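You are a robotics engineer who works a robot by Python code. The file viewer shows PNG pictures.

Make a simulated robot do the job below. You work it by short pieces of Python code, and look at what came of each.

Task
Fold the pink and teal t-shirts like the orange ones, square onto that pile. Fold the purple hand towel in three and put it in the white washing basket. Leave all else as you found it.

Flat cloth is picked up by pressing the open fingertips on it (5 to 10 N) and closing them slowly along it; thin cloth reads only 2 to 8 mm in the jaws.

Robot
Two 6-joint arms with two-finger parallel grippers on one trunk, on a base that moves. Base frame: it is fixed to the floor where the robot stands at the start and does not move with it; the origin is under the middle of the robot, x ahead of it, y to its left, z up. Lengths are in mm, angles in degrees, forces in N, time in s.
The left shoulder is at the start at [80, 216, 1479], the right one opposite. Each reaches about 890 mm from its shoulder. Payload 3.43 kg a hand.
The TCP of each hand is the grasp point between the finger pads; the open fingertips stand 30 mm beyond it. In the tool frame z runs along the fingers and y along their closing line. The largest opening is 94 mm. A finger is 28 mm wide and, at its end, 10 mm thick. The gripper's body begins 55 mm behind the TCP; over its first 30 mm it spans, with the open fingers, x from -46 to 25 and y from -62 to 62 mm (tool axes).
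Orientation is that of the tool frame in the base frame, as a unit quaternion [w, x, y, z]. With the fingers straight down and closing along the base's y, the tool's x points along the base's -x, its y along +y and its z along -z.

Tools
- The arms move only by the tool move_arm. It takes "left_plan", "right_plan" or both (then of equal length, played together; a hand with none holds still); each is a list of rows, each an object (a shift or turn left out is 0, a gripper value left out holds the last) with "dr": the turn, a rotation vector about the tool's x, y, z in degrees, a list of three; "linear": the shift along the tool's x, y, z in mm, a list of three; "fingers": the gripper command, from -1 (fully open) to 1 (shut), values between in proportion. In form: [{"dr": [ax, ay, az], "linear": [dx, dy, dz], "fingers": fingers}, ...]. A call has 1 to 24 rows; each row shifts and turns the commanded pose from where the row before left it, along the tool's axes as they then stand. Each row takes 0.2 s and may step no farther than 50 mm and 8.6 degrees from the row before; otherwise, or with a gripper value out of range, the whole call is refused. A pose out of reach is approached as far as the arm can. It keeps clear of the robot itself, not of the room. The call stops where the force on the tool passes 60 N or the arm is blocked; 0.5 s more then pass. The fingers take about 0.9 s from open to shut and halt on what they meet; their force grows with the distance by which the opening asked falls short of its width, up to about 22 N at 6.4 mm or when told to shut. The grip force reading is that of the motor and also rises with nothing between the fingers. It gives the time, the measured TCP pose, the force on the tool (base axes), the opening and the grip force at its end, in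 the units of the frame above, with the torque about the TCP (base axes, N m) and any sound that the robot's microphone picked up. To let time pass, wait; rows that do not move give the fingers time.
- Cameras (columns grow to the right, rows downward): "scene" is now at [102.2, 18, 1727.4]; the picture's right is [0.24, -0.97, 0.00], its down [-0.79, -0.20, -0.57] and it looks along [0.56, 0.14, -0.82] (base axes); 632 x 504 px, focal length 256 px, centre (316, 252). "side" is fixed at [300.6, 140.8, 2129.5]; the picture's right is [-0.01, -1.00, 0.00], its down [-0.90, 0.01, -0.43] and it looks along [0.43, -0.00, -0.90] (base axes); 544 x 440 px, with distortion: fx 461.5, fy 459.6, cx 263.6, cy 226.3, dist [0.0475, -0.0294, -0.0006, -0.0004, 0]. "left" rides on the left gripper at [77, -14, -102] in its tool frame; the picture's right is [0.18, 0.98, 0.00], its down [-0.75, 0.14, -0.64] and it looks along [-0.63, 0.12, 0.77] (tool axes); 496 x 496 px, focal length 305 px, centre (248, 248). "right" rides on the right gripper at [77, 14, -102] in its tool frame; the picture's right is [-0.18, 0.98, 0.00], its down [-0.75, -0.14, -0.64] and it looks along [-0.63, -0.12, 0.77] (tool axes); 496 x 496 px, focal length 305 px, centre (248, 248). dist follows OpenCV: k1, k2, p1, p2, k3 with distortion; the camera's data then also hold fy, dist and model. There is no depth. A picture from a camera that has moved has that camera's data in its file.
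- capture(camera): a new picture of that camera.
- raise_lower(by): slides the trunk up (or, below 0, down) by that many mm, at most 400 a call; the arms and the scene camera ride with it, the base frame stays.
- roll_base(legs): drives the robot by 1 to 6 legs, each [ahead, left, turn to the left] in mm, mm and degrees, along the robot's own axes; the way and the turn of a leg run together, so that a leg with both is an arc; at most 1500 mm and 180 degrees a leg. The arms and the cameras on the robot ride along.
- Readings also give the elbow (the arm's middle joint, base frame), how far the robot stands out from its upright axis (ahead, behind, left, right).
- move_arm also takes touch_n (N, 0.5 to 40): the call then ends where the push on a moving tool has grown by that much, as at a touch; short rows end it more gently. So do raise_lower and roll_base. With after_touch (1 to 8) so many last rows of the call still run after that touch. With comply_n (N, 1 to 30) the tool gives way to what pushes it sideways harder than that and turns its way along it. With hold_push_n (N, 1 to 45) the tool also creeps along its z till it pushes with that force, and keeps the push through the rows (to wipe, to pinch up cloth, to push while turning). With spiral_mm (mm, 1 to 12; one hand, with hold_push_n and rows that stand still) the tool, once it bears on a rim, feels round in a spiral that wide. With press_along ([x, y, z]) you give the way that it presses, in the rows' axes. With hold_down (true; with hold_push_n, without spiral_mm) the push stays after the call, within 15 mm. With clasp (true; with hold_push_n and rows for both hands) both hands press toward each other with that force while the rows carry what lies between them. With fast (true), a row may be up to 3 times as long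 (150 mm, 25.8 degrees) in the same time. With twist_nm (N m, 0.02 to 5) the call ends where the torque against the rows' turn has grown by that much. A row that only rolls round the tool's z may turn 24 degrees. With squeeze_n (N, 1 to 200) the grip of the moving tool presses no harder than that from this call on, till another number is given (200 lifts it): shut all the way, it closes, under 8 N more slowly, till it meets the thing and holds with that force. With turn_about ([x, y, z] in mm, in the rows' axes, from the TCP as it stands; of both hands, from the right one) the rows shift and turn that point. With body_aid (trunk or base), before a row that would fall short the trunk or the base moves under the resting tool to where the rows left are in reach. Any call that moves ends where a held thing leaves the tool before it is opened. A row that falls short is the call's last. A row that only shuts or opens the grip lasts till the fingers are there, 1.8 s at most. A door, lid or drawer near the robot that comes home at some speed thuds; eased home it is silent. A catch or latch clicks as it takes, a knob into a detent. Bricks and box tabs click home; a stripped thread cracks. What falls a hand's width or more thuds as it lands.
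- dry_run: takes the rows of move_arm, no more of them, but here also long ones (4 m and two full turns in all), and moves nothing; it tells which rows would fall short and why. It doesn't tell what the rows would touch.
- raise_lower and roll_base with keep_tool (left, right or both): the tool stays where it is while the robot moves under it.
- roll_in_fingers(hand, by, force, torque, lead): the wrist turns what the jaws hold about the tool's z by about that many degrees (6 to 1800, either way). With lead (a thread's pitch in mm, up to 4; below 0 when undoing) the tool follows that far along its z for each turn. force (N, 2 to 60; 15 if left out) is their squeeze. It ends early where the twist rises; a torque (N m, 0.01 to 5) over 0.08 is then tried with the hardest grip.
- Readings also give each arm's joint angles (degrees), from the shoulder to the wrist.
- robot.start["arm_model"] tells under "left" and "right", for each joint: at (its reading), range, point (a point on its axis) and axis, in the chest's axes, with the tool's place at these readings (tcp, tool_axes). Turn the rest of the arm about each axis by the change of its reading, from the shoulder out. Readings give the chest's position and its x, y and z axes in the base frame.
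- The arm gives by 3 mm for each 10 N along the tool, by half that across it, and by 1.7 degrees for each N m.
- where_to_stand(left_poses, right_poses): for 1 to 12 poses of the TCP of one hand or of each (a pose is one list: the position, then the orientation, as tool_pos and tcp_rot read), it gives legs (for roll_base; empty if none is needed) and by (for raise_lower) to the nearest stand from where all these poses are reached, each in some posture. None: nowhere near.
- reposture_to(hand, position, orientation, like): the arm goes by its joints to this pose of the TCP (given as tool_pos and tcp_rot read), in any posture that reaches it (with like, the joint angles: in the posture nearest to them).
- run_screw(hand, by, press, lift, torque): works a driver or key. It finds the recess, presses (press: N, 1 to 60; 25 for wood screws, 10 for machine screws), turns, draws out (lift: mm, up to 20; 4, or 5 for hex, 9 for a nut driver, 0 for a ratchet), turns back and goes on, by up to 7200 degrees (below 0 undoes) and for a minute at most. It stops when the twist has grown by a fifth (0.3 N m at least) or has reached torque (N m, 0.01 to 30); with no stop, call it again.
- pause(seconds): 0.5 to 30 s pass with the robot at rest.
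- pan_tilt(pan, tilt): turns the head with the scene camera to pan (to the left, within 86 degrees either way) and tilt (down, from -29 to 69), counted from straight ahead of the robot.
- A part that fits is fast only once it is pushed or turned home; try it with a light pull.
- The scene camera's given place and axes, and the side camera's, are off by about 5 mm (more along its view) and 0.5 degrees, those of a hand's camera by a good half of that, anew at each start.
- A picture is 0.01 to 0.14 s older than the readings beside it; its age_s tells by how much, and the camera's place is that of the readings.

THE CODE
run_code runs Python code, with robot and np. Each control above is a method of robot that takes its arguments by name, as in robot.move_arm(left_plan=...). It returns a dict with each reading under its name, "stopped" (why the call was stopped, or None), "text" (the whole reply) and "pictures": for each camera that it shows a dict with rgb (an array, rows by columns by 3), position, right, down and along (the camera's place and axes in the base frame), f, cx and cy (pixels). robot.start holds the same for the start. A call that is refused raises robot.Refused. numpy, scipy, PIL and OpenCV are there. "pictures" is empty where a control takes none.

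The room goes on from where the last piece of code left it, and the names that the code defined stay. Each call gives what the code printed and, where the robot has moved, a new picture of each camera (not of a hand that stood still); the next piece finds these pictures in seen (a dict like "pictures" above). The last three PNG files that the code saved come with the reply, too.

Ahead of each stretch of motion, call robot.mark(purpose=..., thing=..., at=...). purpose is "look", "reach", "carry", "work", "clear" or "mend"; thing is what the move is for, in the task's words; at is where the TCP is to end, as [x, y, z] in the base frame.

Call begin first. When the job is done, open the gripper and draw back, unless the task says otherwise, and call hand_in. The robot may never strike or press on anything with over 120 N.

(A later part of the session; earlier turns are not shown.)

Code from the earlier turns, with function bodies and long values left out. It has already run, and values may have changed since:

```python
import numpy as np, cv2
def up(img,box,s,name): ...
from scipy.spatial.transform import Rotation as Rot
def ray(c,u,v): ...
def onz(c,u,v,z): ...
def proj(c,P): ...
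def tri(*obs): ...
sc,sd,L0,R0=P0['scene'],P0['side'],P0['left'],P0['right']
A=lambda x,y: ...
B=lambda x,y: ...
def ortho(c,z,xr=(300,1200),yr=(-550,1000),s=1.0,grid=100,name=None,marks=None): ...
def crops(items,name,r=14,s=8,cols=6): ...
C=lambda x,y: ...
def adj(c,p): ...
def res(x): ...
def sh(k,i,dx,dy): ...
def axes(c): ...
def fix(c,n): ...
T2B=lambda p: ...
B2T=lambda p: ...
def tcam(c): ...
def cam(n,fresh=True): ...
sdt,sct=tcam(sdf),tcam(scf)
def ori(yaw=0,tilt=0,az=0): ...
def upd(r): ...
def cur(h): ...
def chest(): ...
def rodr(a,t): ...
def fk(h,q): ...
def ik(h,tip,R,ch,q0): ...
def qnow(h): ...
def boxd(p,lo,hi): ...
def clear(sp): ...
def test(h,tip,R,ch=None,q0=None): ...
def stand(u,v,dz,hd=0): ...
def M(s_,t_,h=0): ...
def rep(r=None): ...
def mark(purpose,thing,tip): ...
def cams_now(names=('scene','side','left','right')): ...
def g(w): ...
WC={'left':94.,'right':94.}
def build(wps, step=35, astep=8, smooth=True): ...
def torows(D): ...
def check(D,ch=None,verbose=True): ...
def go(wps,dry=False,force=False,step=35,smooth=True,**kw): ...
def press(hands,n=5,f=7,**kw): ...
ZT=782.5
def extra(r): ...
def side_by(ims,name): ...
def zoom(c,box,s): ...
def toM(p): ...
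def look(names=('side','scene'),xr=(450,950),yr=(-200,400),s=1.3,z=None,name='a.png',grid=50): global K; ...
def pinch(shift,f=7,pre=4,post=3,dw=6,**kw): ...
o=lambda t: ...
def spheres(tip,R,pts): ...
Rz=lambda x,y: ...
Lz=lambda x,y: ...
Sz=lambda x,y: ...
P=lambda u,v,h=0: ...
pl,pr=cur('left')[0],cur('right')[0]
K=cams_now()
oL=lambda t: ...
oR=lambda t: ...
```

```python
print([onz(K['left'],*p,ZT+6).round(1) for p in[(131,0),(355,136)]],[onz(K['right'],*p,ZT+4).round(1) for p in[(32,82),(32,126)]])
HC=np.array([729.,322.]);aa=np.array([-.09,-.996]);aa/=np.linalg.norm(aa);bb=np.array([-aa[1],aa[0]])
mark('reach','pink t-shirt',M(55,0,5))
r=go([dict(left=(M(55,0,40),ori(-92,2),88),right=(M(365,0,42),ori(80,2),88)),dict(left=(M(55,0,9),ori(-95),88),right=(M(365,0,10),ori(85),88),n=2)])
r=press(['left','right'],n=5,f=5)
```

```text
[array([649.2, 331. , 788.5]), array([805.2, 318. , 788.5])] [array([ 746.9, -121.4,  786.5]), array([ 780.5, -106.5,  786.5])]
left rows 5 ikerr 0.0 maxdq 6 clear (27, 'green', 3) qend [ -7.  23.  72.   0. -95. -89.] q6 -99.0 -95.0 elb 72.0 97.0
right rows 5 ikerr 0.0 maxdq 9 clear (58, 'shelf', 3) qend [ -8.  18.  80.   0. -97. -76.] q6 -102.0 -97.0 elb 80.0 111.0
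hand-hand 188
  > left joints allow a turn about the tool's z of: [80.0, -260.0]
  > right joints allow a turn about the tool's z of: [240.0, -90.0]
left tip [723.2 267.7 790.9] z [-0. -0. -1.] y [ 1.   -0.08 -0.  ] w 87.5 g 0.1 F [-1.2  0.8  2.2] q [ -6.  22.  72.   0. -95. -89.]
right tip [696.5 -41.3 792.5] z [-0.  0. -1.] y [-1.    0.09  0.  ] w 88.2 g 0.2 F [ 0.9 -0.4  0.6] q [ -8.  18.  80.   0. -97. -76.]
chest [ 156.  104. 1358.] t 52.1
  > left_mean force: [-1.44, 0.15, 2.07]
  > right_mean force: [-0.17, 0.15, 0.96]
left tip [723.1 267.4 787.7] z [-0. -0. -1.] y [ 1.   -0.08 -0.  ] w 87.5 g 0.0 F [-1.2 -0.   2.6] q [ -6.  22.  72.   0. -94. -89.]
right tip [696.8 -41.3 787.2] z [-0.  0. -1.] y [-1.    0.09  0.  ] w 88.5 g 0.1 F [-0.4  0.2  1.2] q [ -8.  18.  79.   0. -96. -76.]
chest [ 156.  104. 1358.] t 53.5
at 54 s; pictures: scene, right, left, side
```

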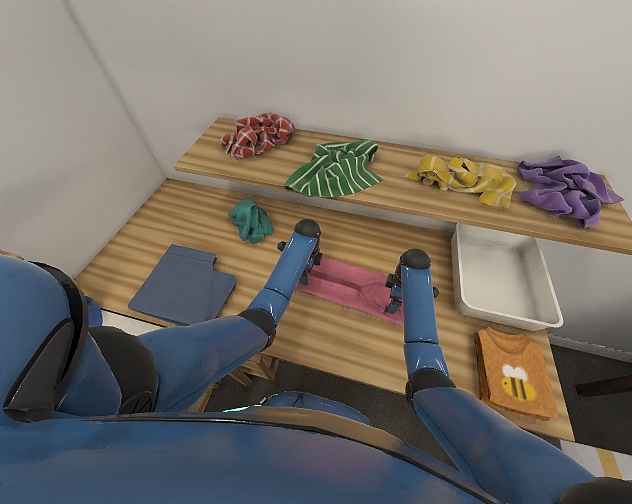

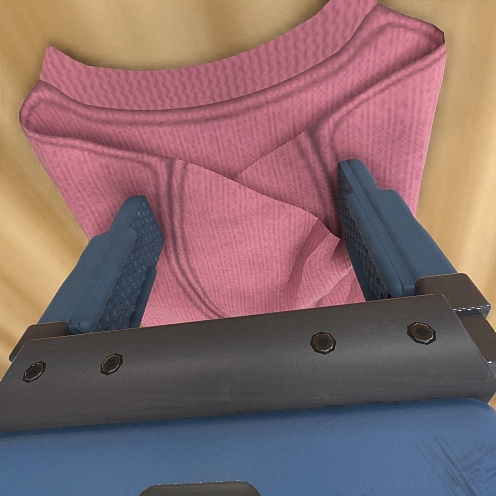

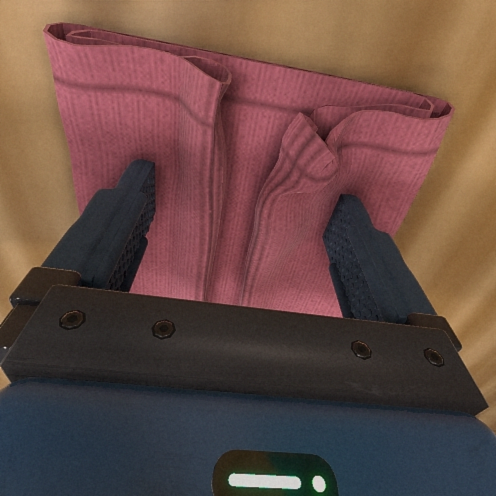

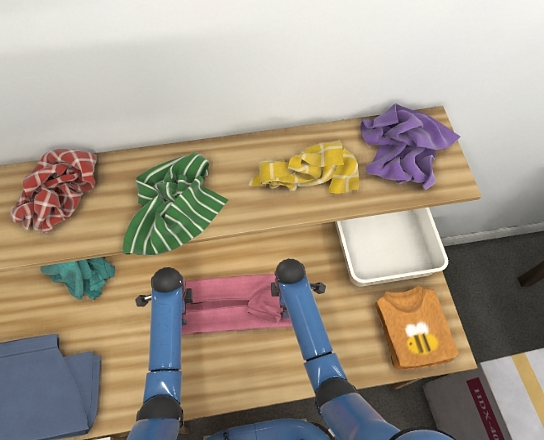

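```python
def slide(c1,ang,f0=0,f1=1,n=10,pre=0,f=5,hands=('left','right'),start=None,dry=False):
    # rigid slide of the pressed cloth: centre to c1, turning by ang; part f0..f1 of it
    c0=np.mean([start[h][0] for h in hands],0);D={}
    for h in hands:
        p0,R0_=start[h];z=cur(h)[0][2];Pd=[];Rd=[]
        for k in np.r_[[f0]*(pre+1),np.linspace(f0,f1,n+1)[1:]]:
            Q=Rot.from_euler('z',ang*k,degrees=True);p=c0+k*(np.r_[c1,c0[2]]-c0)+Q.apply(p0-c0);p[2]=z
            Pd.append(p);Rd.append(Q*R0_)
        D[h]=(np.array(Pd),Rot.concatenate(Rd),np.full(len(Pd),WC[h]))
    ok=check(D)
    if dry or not ok: print('not run');return
    rows=torows(D)
    r=upd(robot.move_arm(**{h+'_plan':rows[h] for h in rows},hold_push_n=f));extra(r);rep(r);return r
st0={h:cur(h) for h in('left','right')}
slide([600,104],-85,0,1,n=20,start=st0,dry=True)
mark('work','pink t-shirt',P(445,104,4))
r=slide([600,104],-85,0,.2,n=5,pre=4,start=st0)
```

```text
left rows 20 ikerr 0.0 maxdq 4 clear (40, 'shelf', 9) qend [ -23.   38.   45.    0.  -83. -157.] q6 -94.0 -83.0 elb 45.0 72.0
right rows 20 ikerr 0.0 maxdq 7 clear (74, 'shelf', 0) qend [ -46.   -9.  111.   -0. -101.   46.] q6 -101.0 -96.0 elb 79.0 112.0
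hand-hand 42
not run
left rows 9 ikerr 0.0 maxdq 3 clear (46, 'shelf', 9) qend [  -8.   27.   64.    0.  -91. -105.] q6 -94.0 -91.0 elb 64.0 72.0
right rows 9 ikerr 0.0 maxdq 4 clear (74, 'shelf', 0) qend [ -11.    7.   93.    0. -100.  -57.] q6 -100.0 -96.0 elb 79.0 93.0
hand-hand 207
left tip [745.9 254.6 785. ] z [-0. -0. -1.] y [ 0.93 -0.37 -0.  ] w 87.5 g 0.0 F [-4.2  1.7  4.1] q [  -8.   27.   64.    0.  -91. -104.]
right tip [631.2 -33.  784.7] z [ 0.01 -0.   -1.  ] y [-0.93  0.38 -0.01] w 88.2 g 0.0 F [ 1.1 -0.2  5.3] q [-11.   7.  92.  -0. -99. -57.]
chest [ 155.  105. 1358.] t 55.8
at 56 s; pictures: scene, right, left, side
```

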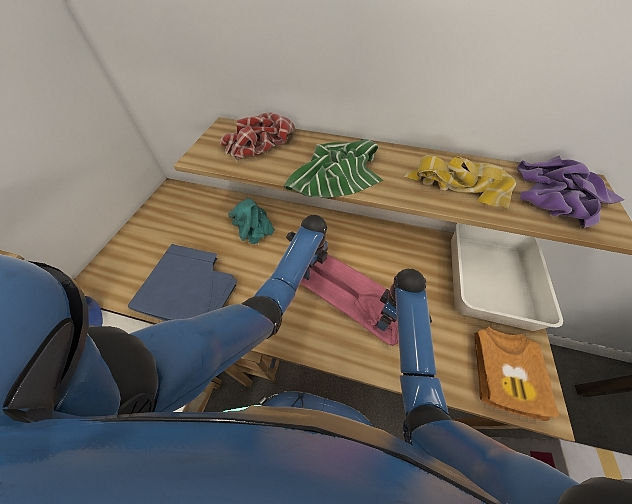

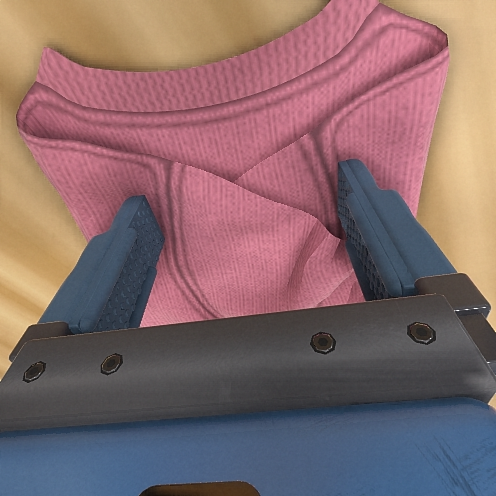

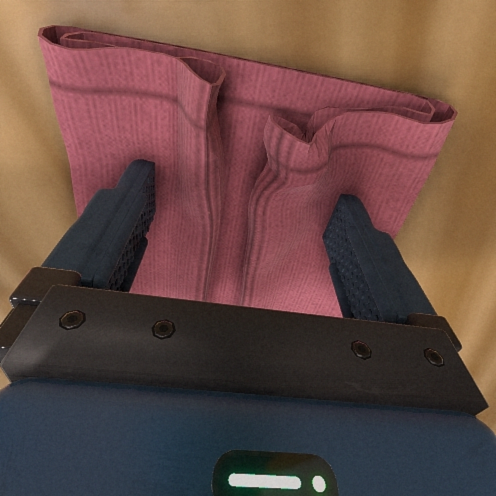

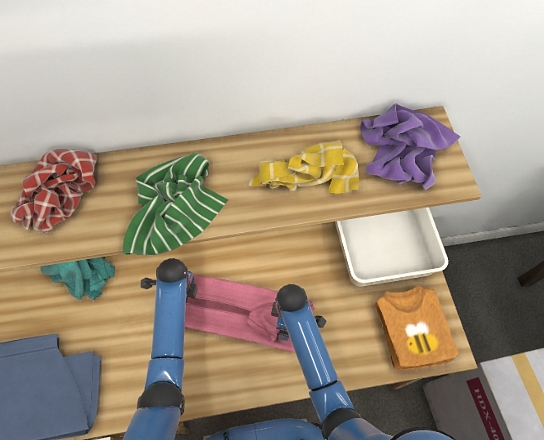

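```python
r=slide([601,104],-85,.2,1,n=16,start=st0)
look(xr=(330,900),yr=(-100,320),s=1.5)
```

```text
left rows 16 ikerr 0.0 maxdq 4 clear (42, 'shelf', 7) qend [ -23.   39.   43.    0.  -82. -157.] q6 -91.0 -82.0 elb 43.0 63.0
right rows 16 ikerr 0.0 maxdq 7 clear (77, 'table', 0) qend [ -45.   -9.  110.   -0. -101.   46.] q6 -101.0 -99.0 elb 92.0 111.0
hand-hand 44
left tip [756.2 104.2 784.8] z [ 0.  0. -1.] y [ 0. -1. -0.] w 87.5 g 0.1 F [-1.7  2.2  5.8] q [ -23.   39.   44.   -0.  -82. -157.]
right tip [445.7 102.7 784.8] z [ 0.01 -0.   -1.  ] y [ 0.  1. -0.] w 88.2 g 0.1 F [ 0.2 -2.3  5.2] q [ -46.   -9.  110.   -1. -101.   46.]
chest [ 155.  104. 1358.] t 60.4
at 60 s; pictures: scene, right, left, side, a.png
```

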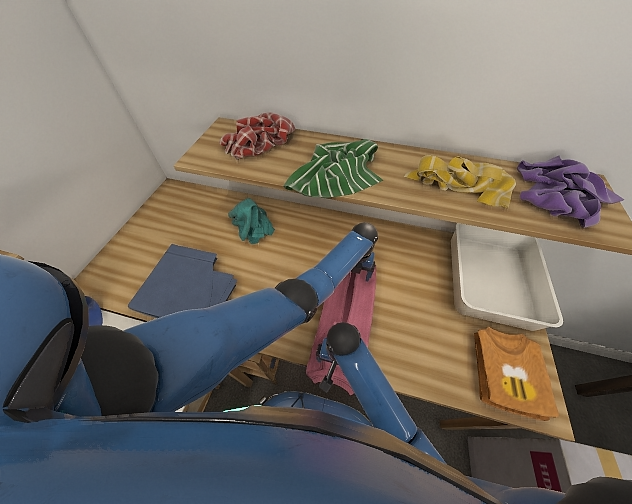

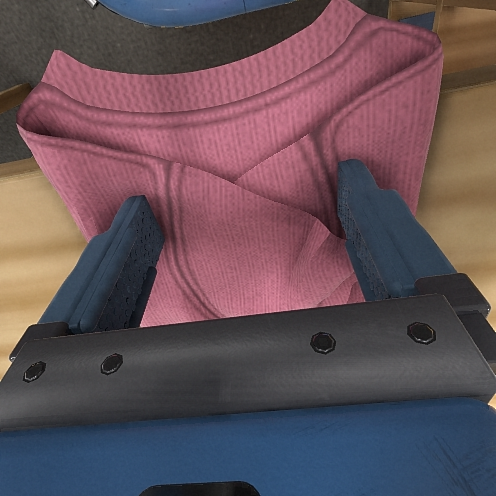

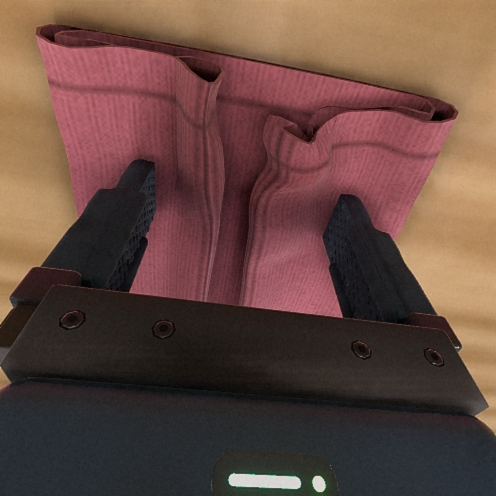

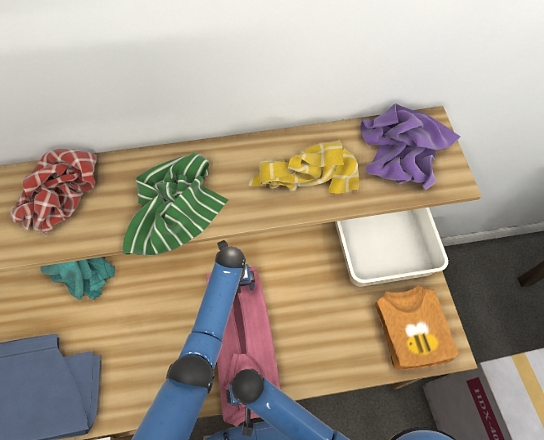

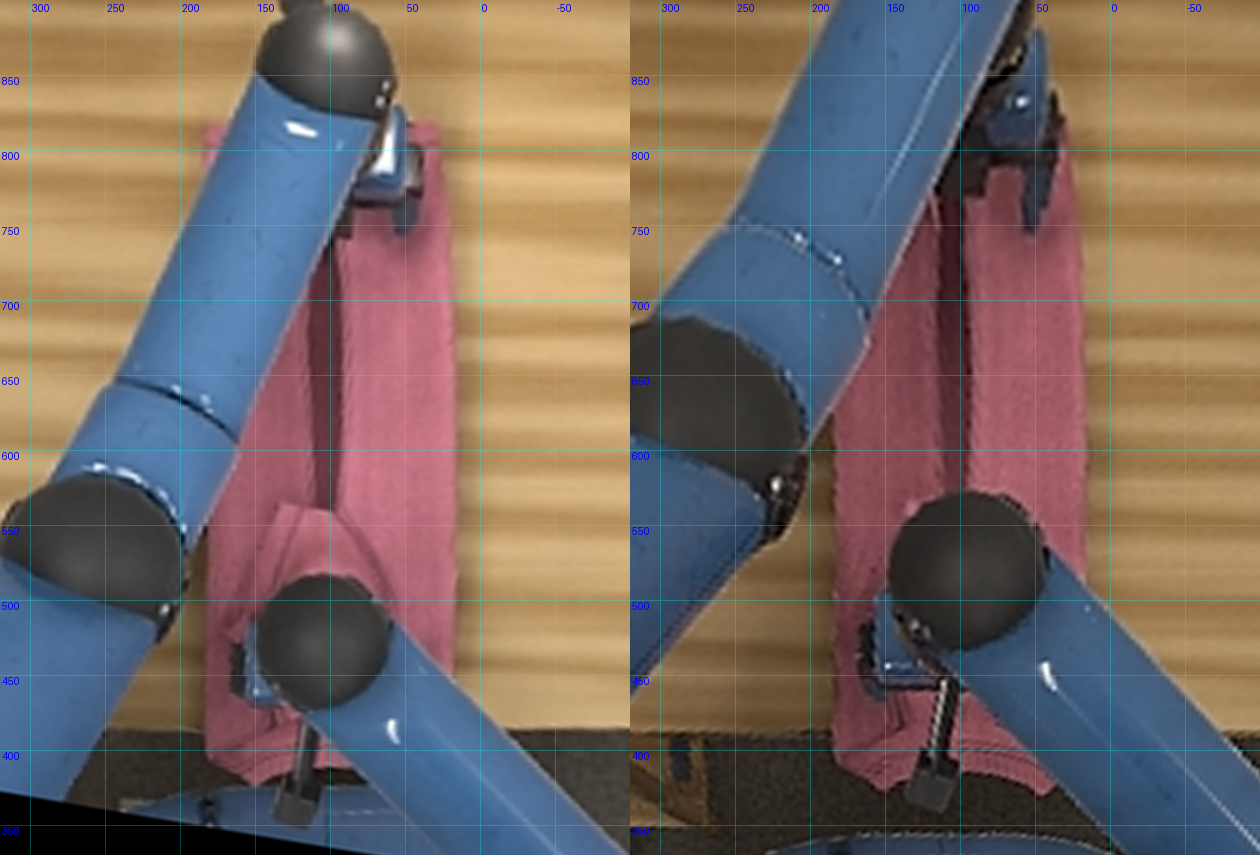

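```python
print([onz(K['left'],*p,ZT+6).round(1) for p in[(37,27),(459,110)]],[onz(K['right'],*p,ZT+2).round(1) for p in[(17,124),(443,35),(55,49)]])
mark('reach','pink t-shirt',P(792,165,5))
r=go([dict(left=(P(754,106,24),ori(-178),86),right=(P(452,100,34),ori(2,2),86)),
      dict(left=(P(745,150,42),ori(-135,5),60),right=(P(610,45,60),ori(45,6),60)),
      dict(left=(P(788,165,26),ori(-93,1),42),right=(P(780,45,28),ori(87,1),42)),
      dict(left=(P(793,165,8),ori(-90),42),right=(P(794,45,8),ori(90),42),n=2)],step=36)
K=cams_now()
side_by([zoom(K['left'],(130,90,370,300),3),zoom(K['right'],(130,90,370,300),3)],'b.png')
```

```text
[array([812.4, 187.6, 788.5]), array([815. ,  29.9, 788.5])] [array([392.1,  15.2, 784.5]), array([392.5, 183.2, 784.5]), array([371. ,  46.5, 784.5])]
left rows 15 ikerr 0.0 maxdq 7 clear (13, 'shelf', 11) qend [-16.  43.  36.   0. -80. -74.] q6 -93.0 -80.0 elb 36.0 70.0
right rows 15 ikerr 0.0 maxdq 12 clear (14, 'shelf', 12) qend [-15.  43.  37.  -0. -80. -74.] q6 -107.0 -80.0 elb 37.0 116.0
hand-hand 24
  > left joints allow a turn about the tool's z of: [90.0, -240.0]
  > right joints allow a turn about the tool's z of: [240.0, -90.0]
left tip [792.6 165.1 788.7] z [-0.   -0.01 -1.  ] y [ 1. -0. -0.] w 41.6 g 0.1 F [-1.9  1.1  1.7] q [-16.  43.  36.   0. -79. -75.]
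right tip [794.   45.3 787.8] z [-0.01  0.   -1.  ] y [-1.   -0.    0.01] w 42.3 g 0.0 F [-0.3 -0.9  1.2] q [-15.  43.  36.   0. -79. -75.]
chest [ 156.  105. 1358.] t 64.0
at 64 s; pictures: scene, right, left, side, b.png
```

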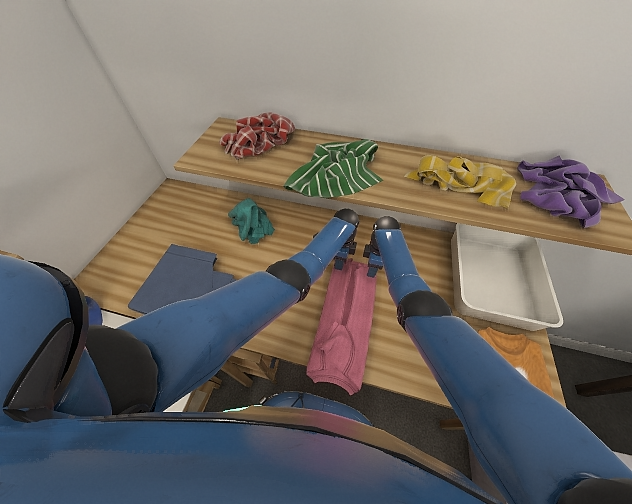

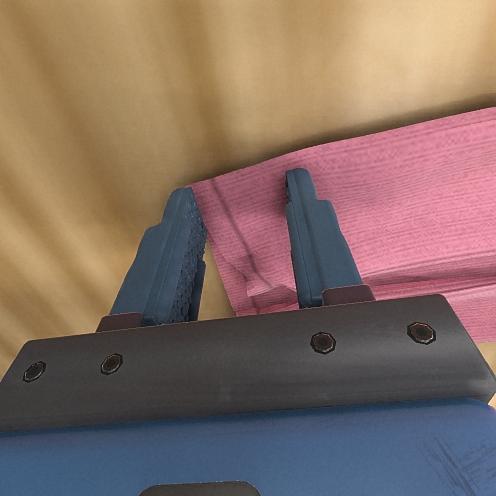

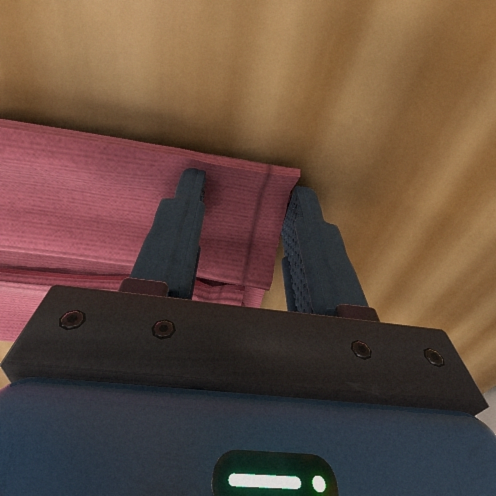

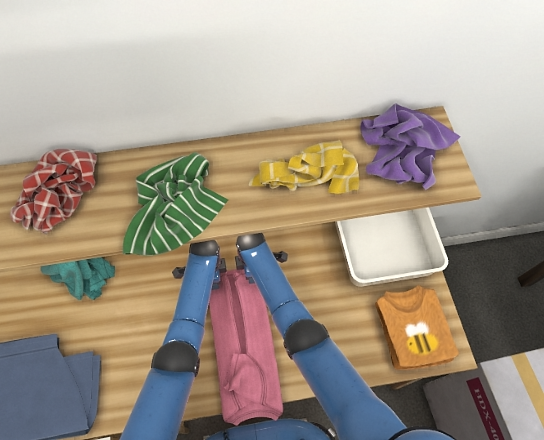

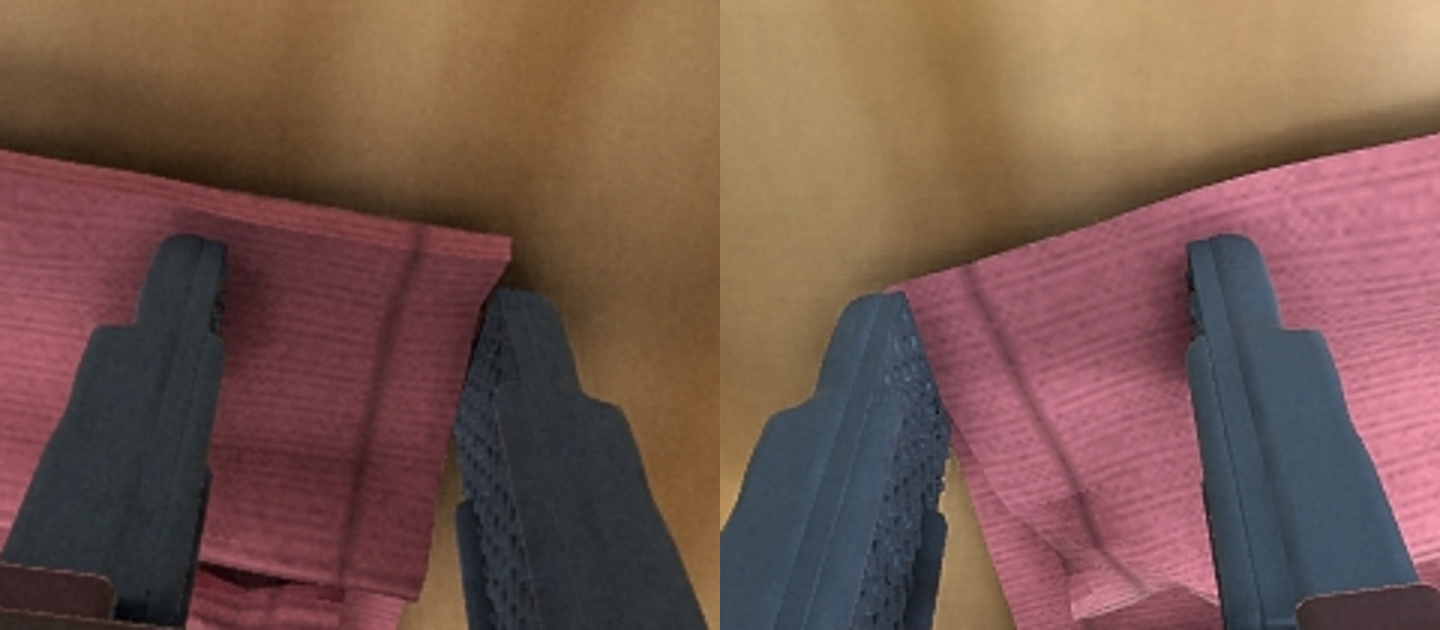

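```python
def pinch(shift,f=7,pre=4,post=3,dw=6,first=None,**kw):
    n=int(np.ceil((max(WC[h] for h in shift)-12)/dw))+1;plans={}
    for h,v in shift.items():
        _,R=cur(h);ws=np.r_[np.linspace(WC[h],12,n)[1:],0]
        dws=-np.diff(np.r_[WC[h],ws[:-1],4.5]);fr=dws/dws.sum()
        d=R.inv().apply(np.r_[v[:2],0])
        pl=[{'fingers':g(WC[h])} for i in range(pre)]+[{'fingers':g(w),'linear':[float(x) for x in d*k]} for w,k in zip(ws,fr)]+[{'fingers':1.}]*post
        if first: pl[0]['linear']=[float(x) for x in R.inv().apply(first[h])]
        plans[h+'_plan']=pl;WC[h]=0.
    pa=[float(x) for x in R.inv().apply([0,0,-1])]
    r=upd(robot.move_arm(**plans,hold_push_n=f,press_along=pa,**kw));extra(r);rep(r);return r
def hz(name='b.png',box=(130,90,370,300),s=3):
    global K
    K=cams_now();side_by([zoom(K['left'],box,s),zoom(K['right'],box,s)],name)
r=pinch({'left':[-16,0],'right':[-16,0]},pre=7,first={'left':[-6,0,0],'right':[-4,0,0]},squeeze_n=12)
hz()
```

```text
> left_mean force: [-0.3, -0.37, 7.54]
  > right_mean force: [0.99, 0.18, 7.13]
left tip [770.6 164.6 785.6] z [ 0.   -0.01 -1.  ] y [ 1. -0.  0.] w 7.3 g 14.9 F [-1.  -0.8  7.7] q [-16.  37.  47.   0. -84. -74.]
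right tip [774.6  45.4 784.6] z [ 0.    0.01 -1.  ] y [-1.  0. -0.] w 7.7 g 14.7 F [ 0.3 -0.7  5.9] q [-16.  37.  47.   0. -83. -74.]
chest [ 155.  104. 1358.] t 68.1
at 68 s; pictures: scene, right, left, side, b.png
```

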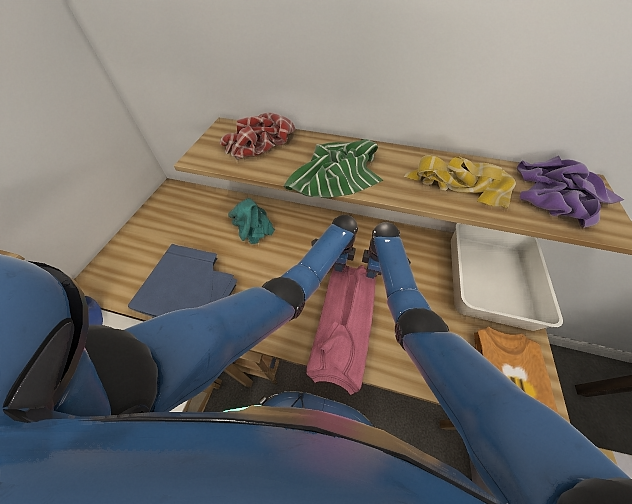

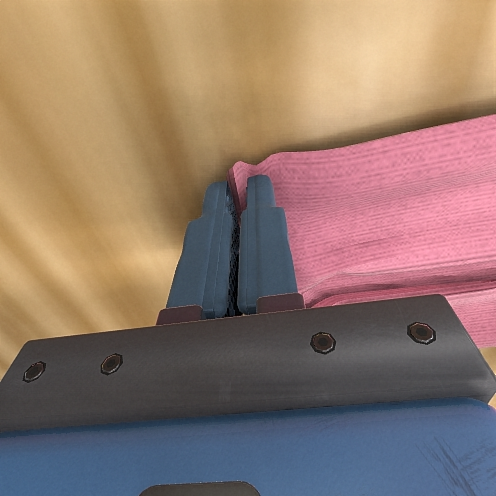

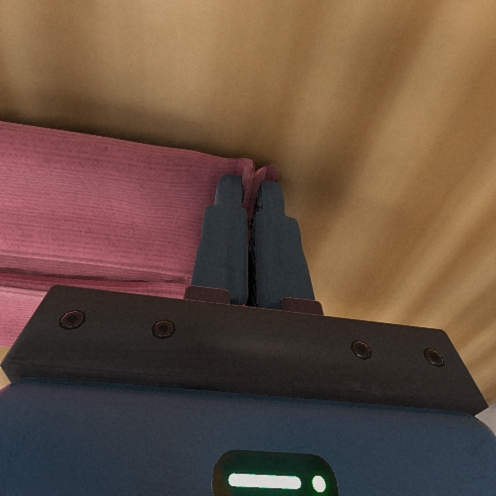

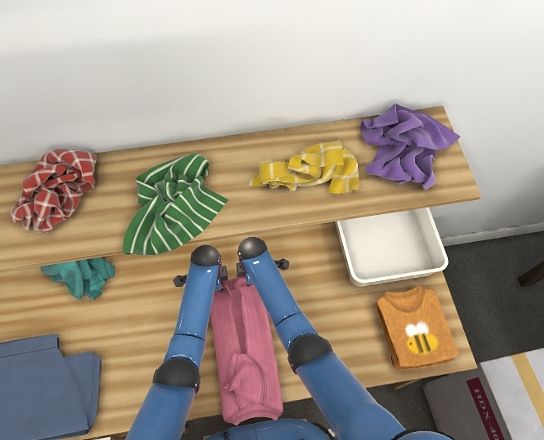

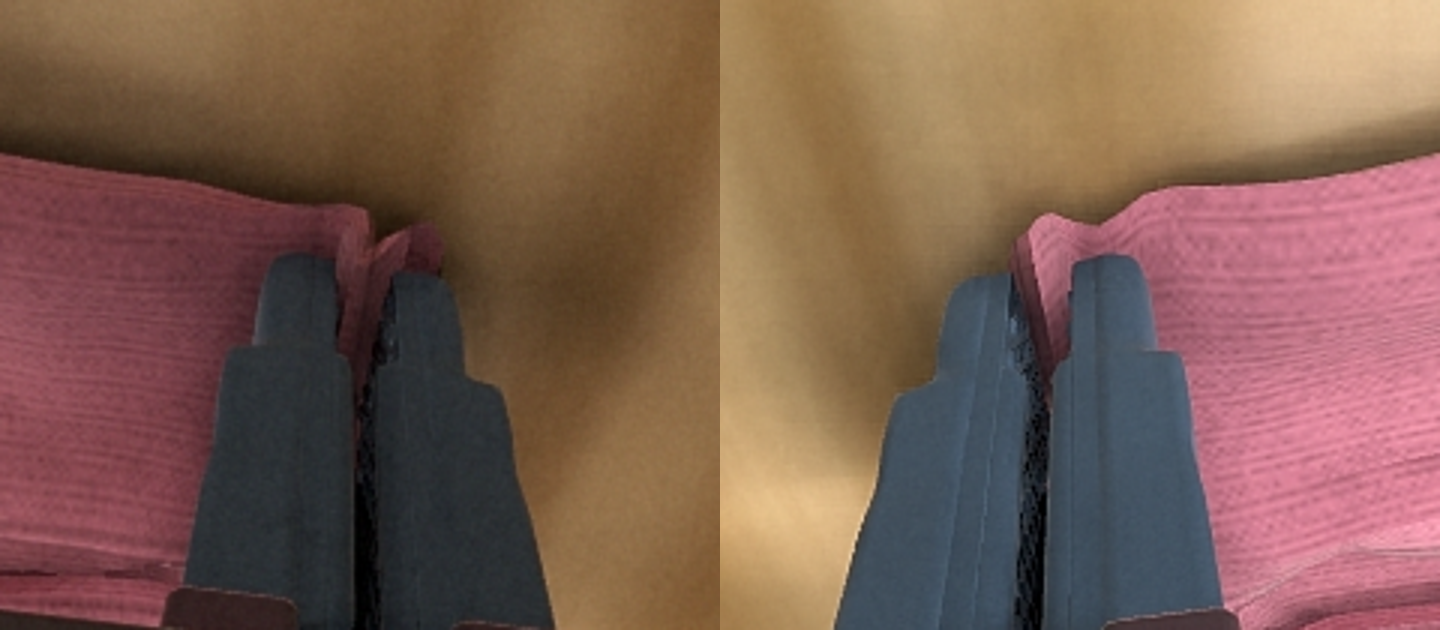

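```python
def both(u,h,t,vl,vr,w=None): return dict(left=(P(u,vl,h),ori(-90,t),w),right=(P(u,vr,h),ori(90,t),w))
wp=[both(760,42,12,165,45),both(712,115,26,164,44),both(606,166,34,162,42),both(505,122,29,160,40),both(452,58,23,159,39),both(436,26,20,159,39)]
D=go(wp,dry=True,step=26)
def dry(D):
    rows=torows(D);n=len(next(iter(rows.values())))
    k=int(np.ceil(n/24));idx=np.r_[np.arange(0,n,k),n]
    D2={h:(D[h][0][idx],D[h][1][idx],D[h][2][idx]) for h in D};rows=torows(D2)
    print(robot.dry_run(**{h+'_plan':rows[h] for h in rows})['text'])
dry(D)
for t in(30,45,55):
    print(t);dry(build([both(600,150,30,160,40),both(410,20,t,160,40)]))
```

```text
left rows 22 ikerr 0.0 maxdq 15 clear (33, 'green', 2) qend [-53. -25. 124. -16. -87. -38.] q6 -96.0 -84.0 elb 47.0 134.0
right rows 22 ikerr 0.0 maxdq 16 clear (33, 'shelf', 1) qend [-51. -26. 125. -15. -86. -39.] q6 -96.0 -83.0 elb 46.0 135.0
hand-hand 24
every row is in reach
30
left hand would fall short: row 14 (row 14: the arm would meet the robot's body; short by 41.0 mm and 0.0 degrees; no clear posture reaches the last pose from here; it does with the base -71.0 mm ahead and 71.0 to the left; it does with the tool turned by [-2.0, 15.0, 0.0] degrees about the base axes; with body_aid the robot looks for a place from which the rows are in reach)
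right hand would fall short: row 14 (row 14: the arm would meet the robot's body; short by 35.0 mm and 0.0 degrees; no clear posture reaches the last pose from here; it does with the base 0.0 mm ahead and 100.0 to the left; it does with the tool turned by [-2.0, 15.0, 0.0] degrees about the base axes; with body_aid the robot looks for a place from which the rows are in reach)
45
left hand would fall short: row 12, 13, 14 (row 12: the arm would meet the robot's body; short by 6.0 mm and 0.0 degrees; no clear posture reaches the last pose from here; it does with the base -100.0 mm ahead and 0.0 to the left; it does with the tool turned by [-4.0, 30.0, 0.0] degrees about the base axes; with body_aid the robot looks for a place from which the rows are in reach)
right hand would fall short: row 13, 14 (row 13: the arm would meet the robot's body; short by 42.0 mm and 2.0 degrees; no clear posture reaches the last pose from here; it does with the base 0.0 mm ahead and 100.0 to the left; it does with the tool turned by [-5.0, 30.0, 0.0] degrees about the base axes; with body_aid the robot looks for a place from which the rows are in reach)
55
left hand would fall short: row 12, 13, 14 (row 12: the arm would meet the robot's body; short by 26.0 mm and 2.0 degrees; no clear posture reaches the last pose from here; it does with the base -71.0 mm ahead and -71.0 to the left; it does with the tool turned by [-15.0, 19.0, -17.0] degrees about the base axes; with body_aid the robot looks for a place from which the rows are in reach)
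right hand would fall short: row 12, 13, 14 (row 12: the arm would meet the robot's body; short by 23.0 mm and 2.0 degrees; no clear posture reaches the last pose from here; it does with the base -71.0 mm ahead and 71.0 to the left; it does with the tool turned by [9.0, 23.0, 17.0] degrees about the base axes; with body_aid the robot looks for a place from which the rows are in reach)
at 68 s; pictures: scene, side
```

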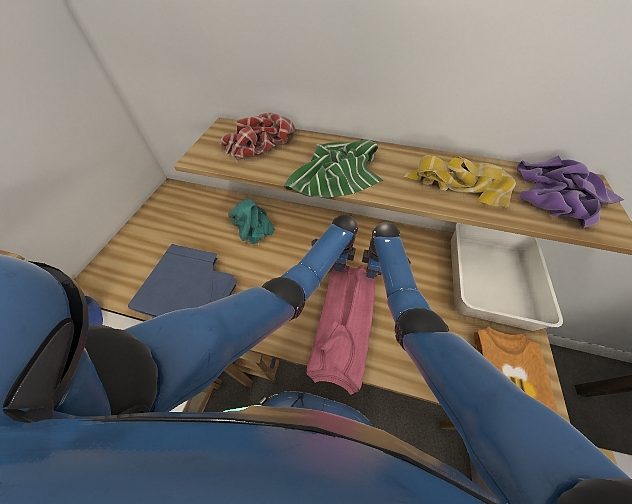

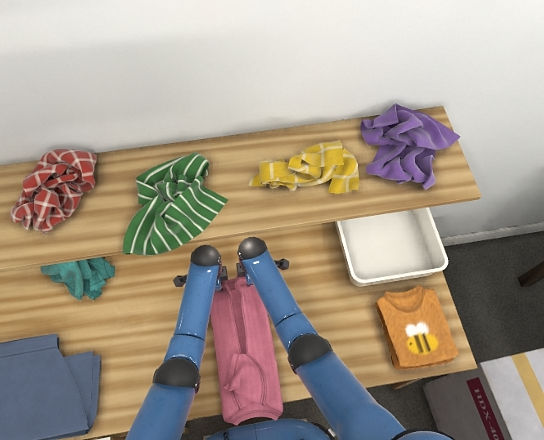

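```python
mark('work','pink t-shirt',P(436,159,26))
r=go(wp[:-2]+[both(456,56,22,159,39),both(444,34,20,159,39)],step=26)
look(xr=(330,700),yr=(-100,320),s=1.6)
```

```text
left rows 21 ikerr 0.0 maxdq 15 clear (33, 'green', 2) qend [-51. -24. 125. -15. -88. -40.] q6 -96.0 -84.0 elb 47.0 134.0
right rows 21 ikerr 0.0 maxdq 16 clear (33, 'shelf', 1) qend [-49. -25. 126. -15. -87. -41.] q6 -96.0 -83.0 elb 46.0 135.0
hand-hand 24
  > left joints allow a turn about the tool's z of: [130.0, -210.0]
  > right joints allow a turn about the tool's z of: [210.0, -130.0]
left tip [443.1 160.7 815. ] z [ 0.34  0.   -0.94] y [0.94 0.   0.34] w 6.6 g 12.8 F [-1.6 -0.5  0.8] q [-52. -24. 125. -16. -88. -40.]
right tip [443.4  38.1 814.7] z [ 0.34 -0.   -0.94] y [-0.94 -0.   -0.34] w 7.0 g 11.0 F [-0.1  1.4  1.7] q [-49. -26. 126. -15. -87. -42.]
chest [ 156.  104. 1358.] t 72.9
at 73 s; pictures: scene, right, left, side, a.png
```

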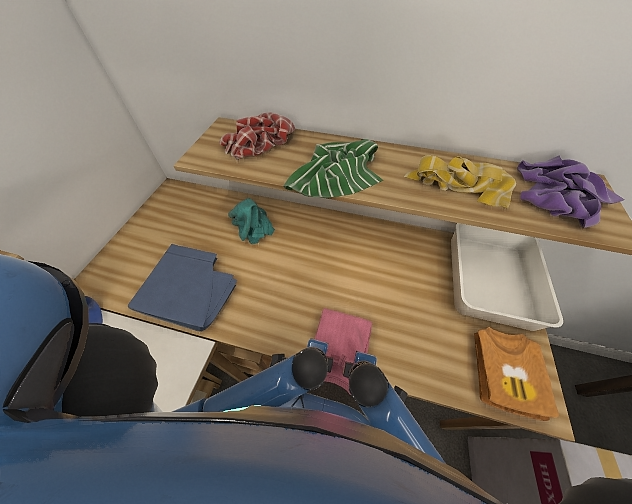

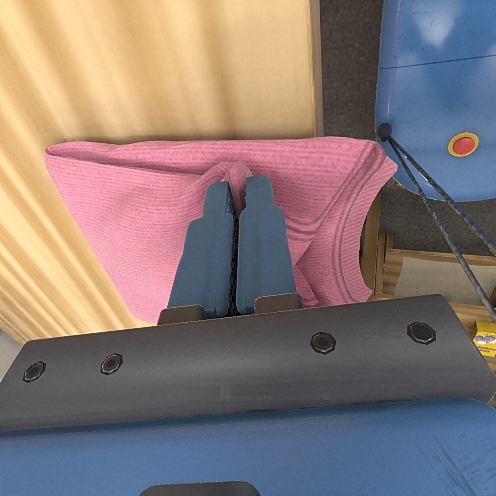

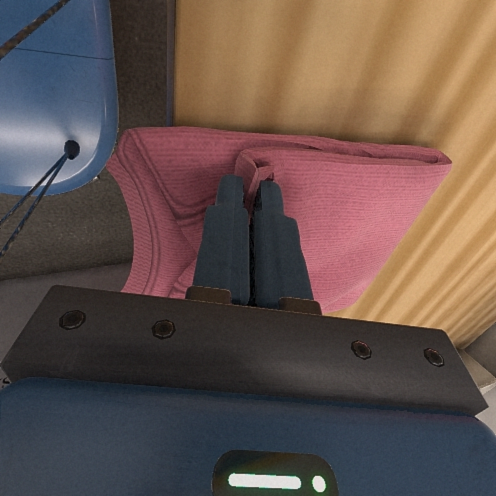

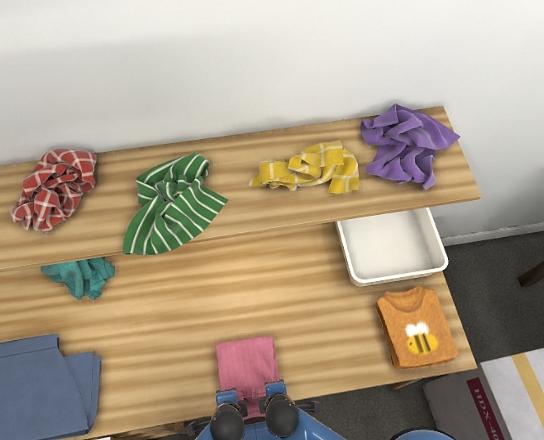

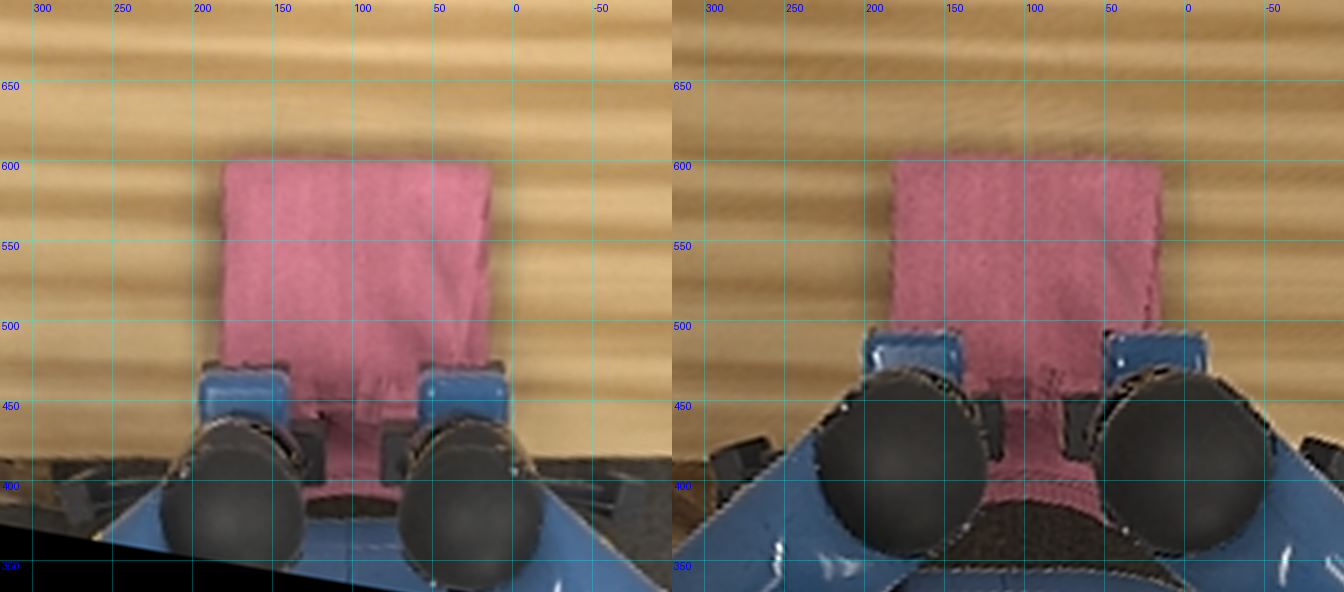

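```python
r=go([both(431,28,20,160,38,0),both(429,28,20,160,38,40),both(427,34,19,160,38,46),both(425,48,19,160,38,50),both(424,85,20,162,36,60)],step=20)
look(xr=(330,700),yr=(-100,320),s=1.6)
```

```text
left rows 6 ikerr 0.0 maxdq 3 clear (96, 'table', 0) qend [-56. -25. 135. -17. -98. -39.] q6 -98.0 -88.0 elb 125.0 135.0
right rows 6 ikerr 0.0 maxdq 3 clear (96, 'table', 0) qend [-54. -27. 136. -16. -97. -40.] q6 -97.0 -86.0 elb 126.0 136.0
hand-hand 25
  > left joints allow a turn about the tool's z of: [130.0, -210.0]
  > right joints allow a turn about the tool's z of: [210.0, -130.0]
left tip [424.3 162.  867.7] z [ 0.34  0.   -0.94] y [ 0.94 -0.    0.34] w 59.5 g 0.1 F [ 0.4 -0.3 -1.6] q [-56. -25. 135. -16. -98. -39.]
right tip [424.2  36.1 868.2] z [ 0.34 -0.   -0.94] y [-0.94 -0.   -0.34] w 60.2 g 0.0 F [ 0.1 -0.   0.3] q [-54. -27. 136. -16. -97. -40.]
chest [ 156.  104. 1358.] t 77.2
at 77 s; pictures: scene, right, left, side, a.png
```

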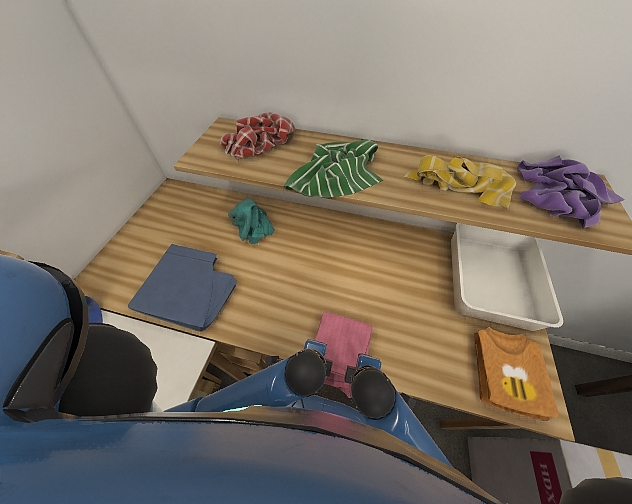

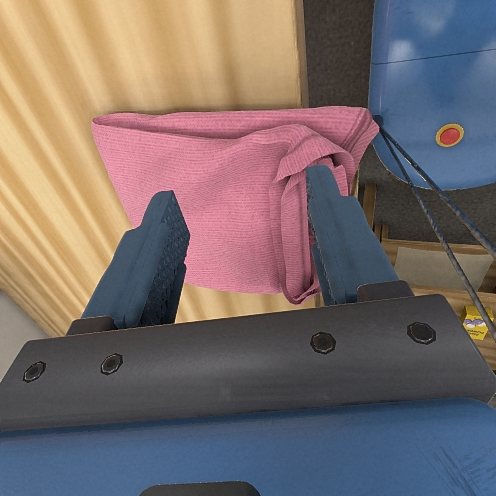

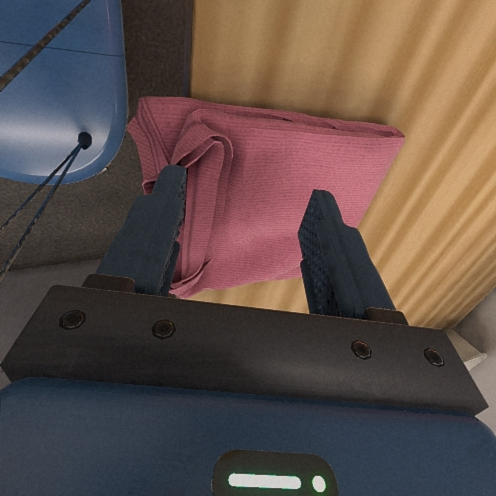

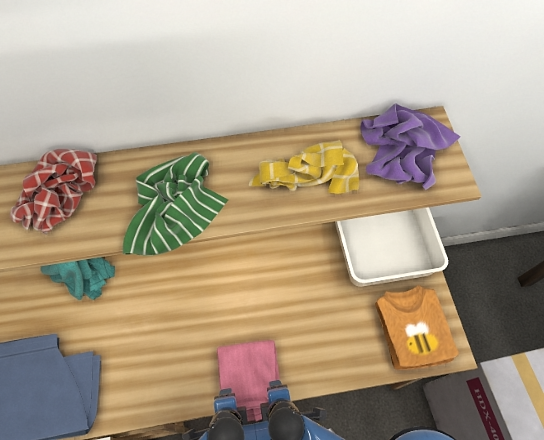

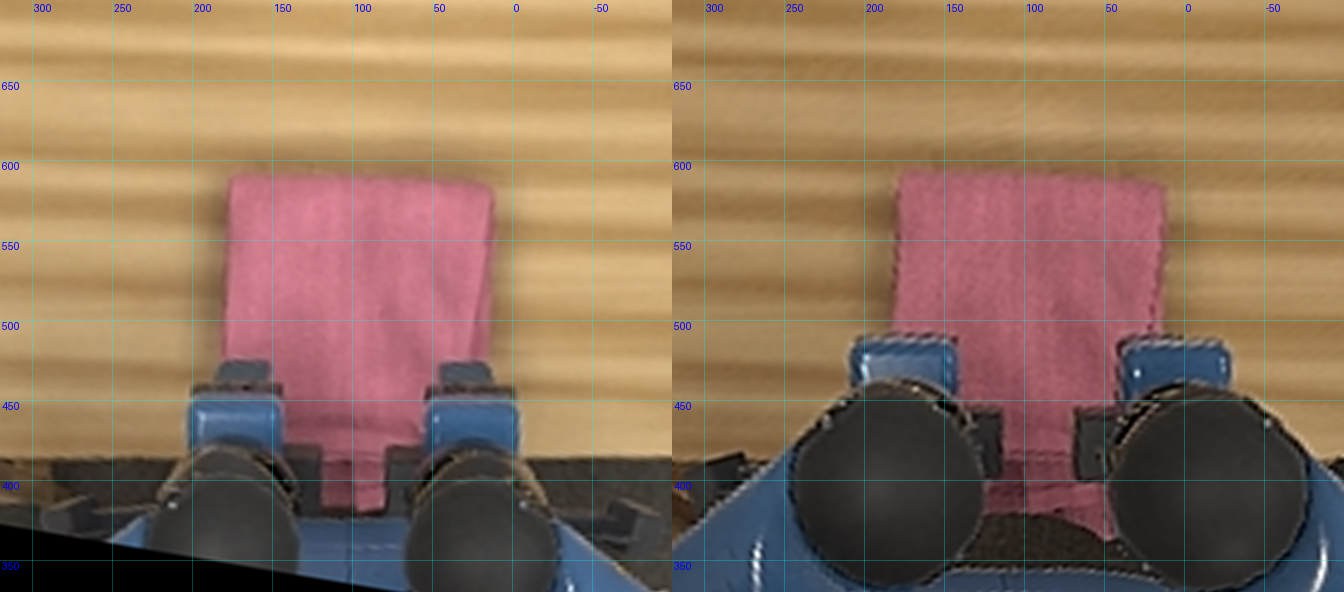

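```python
side_by([zoom(K['left'],(100,80,300,320),3.6),zoom(K['right'],(210,90,410,330),3.6)],'b.png')
print('L hem corner',tri((K['left'],228,141),(K['right'],296,303)))
print('R hem corner',tri((K['left'],178,296),(K['right'],276,180)))
print('L shoulder',onz(K['left'],141,97,ZT+2),'R shoulder',onz(K['right'],365,107,ZT+2))
print('L bulge',onz(K['left'],188,111,ZT+18),'R bulge',onz(K['right'],300,124,ZT+18))
print('fold',onz(K['left'],405,135,ZT+10),onz(K['right'],92,121,ZT+10))
```

```text
L hem corner (array([424.4, 172.5, 819.9]), [2.1, 2.1])
R hem corner (array([410.8,  45.5, 828.7]), [10.5, 10.5])
L shoulder [381.87789131 182.16538133 784.5       ] R shoulder [376.33736688  22.15570787 784.5       ]
L bulge [406.53073142 181.2963301  800.5       ] R bulge [412.03006854  24.09952529 800.5       ]
fold [592.08182874 172.73401949 792.5       ] [584.3390674   13.93075493 792.5       ]
at 77 s; pictures: b.png
```

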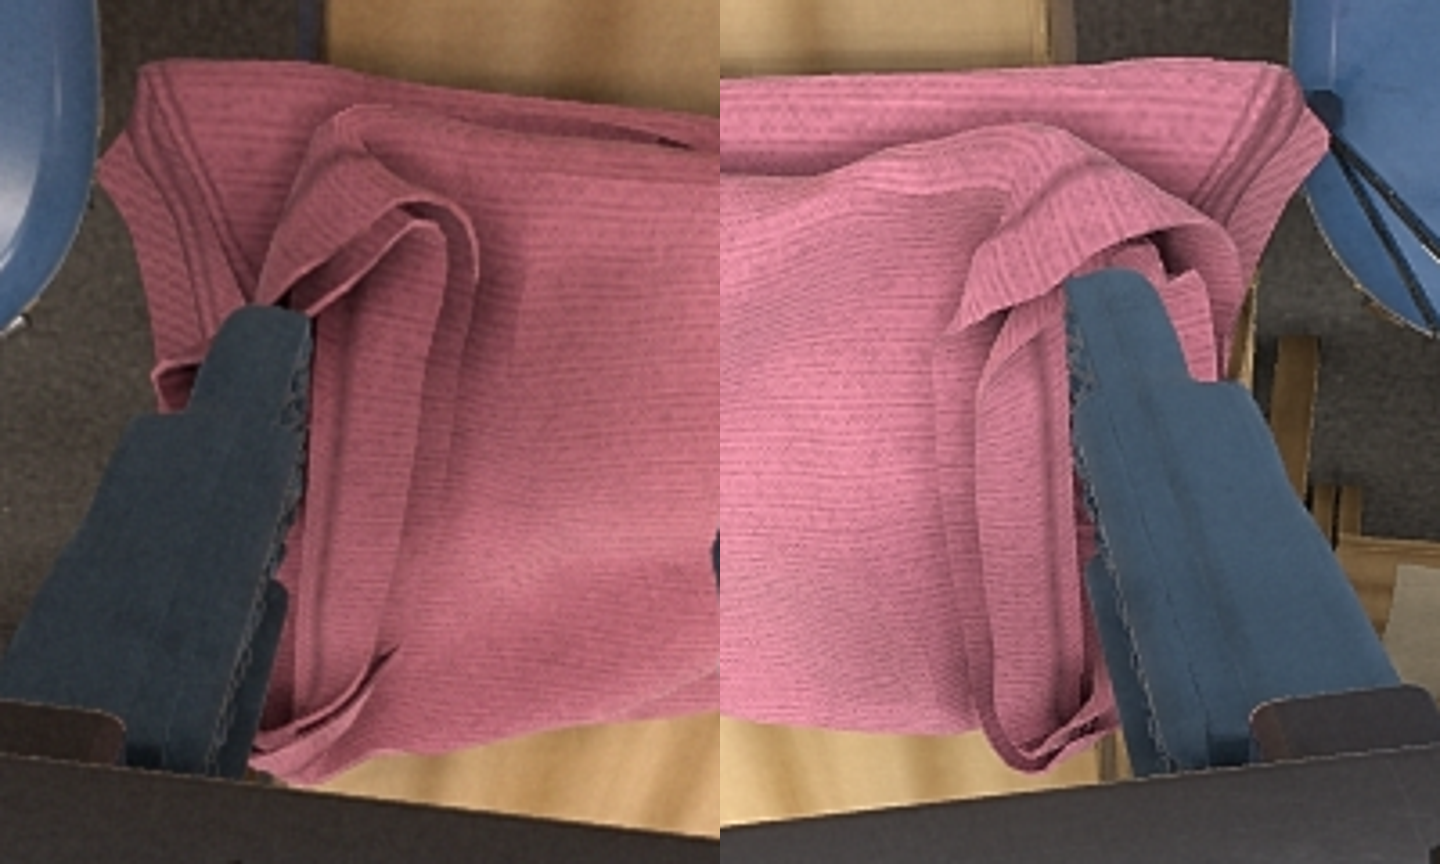

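```python
R0t=tcam(fix(R0,'right'))
print('box foot',onz(R0t,130,115,0),'box top',tri((R0t,38,210),(sct,474,354),(sdt,481,363)),'box near top',onz(sct,509,482,640))
print('table leg',onz(R0t,165,103,0),'stool',onz(R0t,241,114,0))
def jaw(u,h,t,w,vl,vr):
    # pose given by the far finger's inner tip edge (u,h); tilt t; opening w
    c,s_=np.cos(np.radians(t)),np.sin(np.radians(t))
    return both(u-c*w/2,h-s_*w/2,t,vl,vr,w)
mark('work','pink t-shirt',P(360,160,20))
r=go([jaw(458,60,6,88,161,40),jaw(458,25,0,88,161,40),jaw(430,25,0,88,161,40),jaw(408,20,0,88,161,40)],step=14)
hz(box=(100,60,400,330),s=2.4)
```

```text
box foot [ 445.43863074 -643.00773288    0.        ] box top (array([ 441.9, -639.5,  603.3]), [1.9, 1.2, 0.8]) box near top [  39.51830663 -631.94117892  640.        ]
table leg [ 450.82743531 -509.96324977    0.        ] stool [ 567.96390944 -280.5207676     0.        ]
left rows 10 ikerr 0.0 maxdq 4 clear (95, 'table', 10) qend [ -51.  -24.  125.    0. -101.  -39.] q6 -104.0 -98.0 elb 122.0 135.0
right rows 10 ikerr 0.0 maxdq 4 clear (95, 'table', 10) qend [ -50.  -25.  126.    0. -101.  -40.] q6 -104.0 -97.0 elb 123.0 136.0
hand-hand 25
  > left joints allow a turn about the tool's z of: [130.0, -210.0]
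  > right joints allow a turn about the tool's z of: [210.0, -130.0]
left tip [363.9 161.3 802.4] z [ 0. -0. -1.] y [ 1. -0.  0.] w 87.5 g 0.0 F [-1.8  1.8 -0.4] q [ -51.  -24.  125.    0. -101.  -39.]
right tip [363.6  40.8 802.6] z [ 0.  0. -1.] y [-1. -0. -0.] w 88.2 g 0.1 F [0.7 0.1 0.4] q [ -50.  -25.  126.    0. -101.  -40.]
chest [ 155.  105. 1358.] t 79.7
at 80 s; pictures: scene, right, left, side, b.png
```

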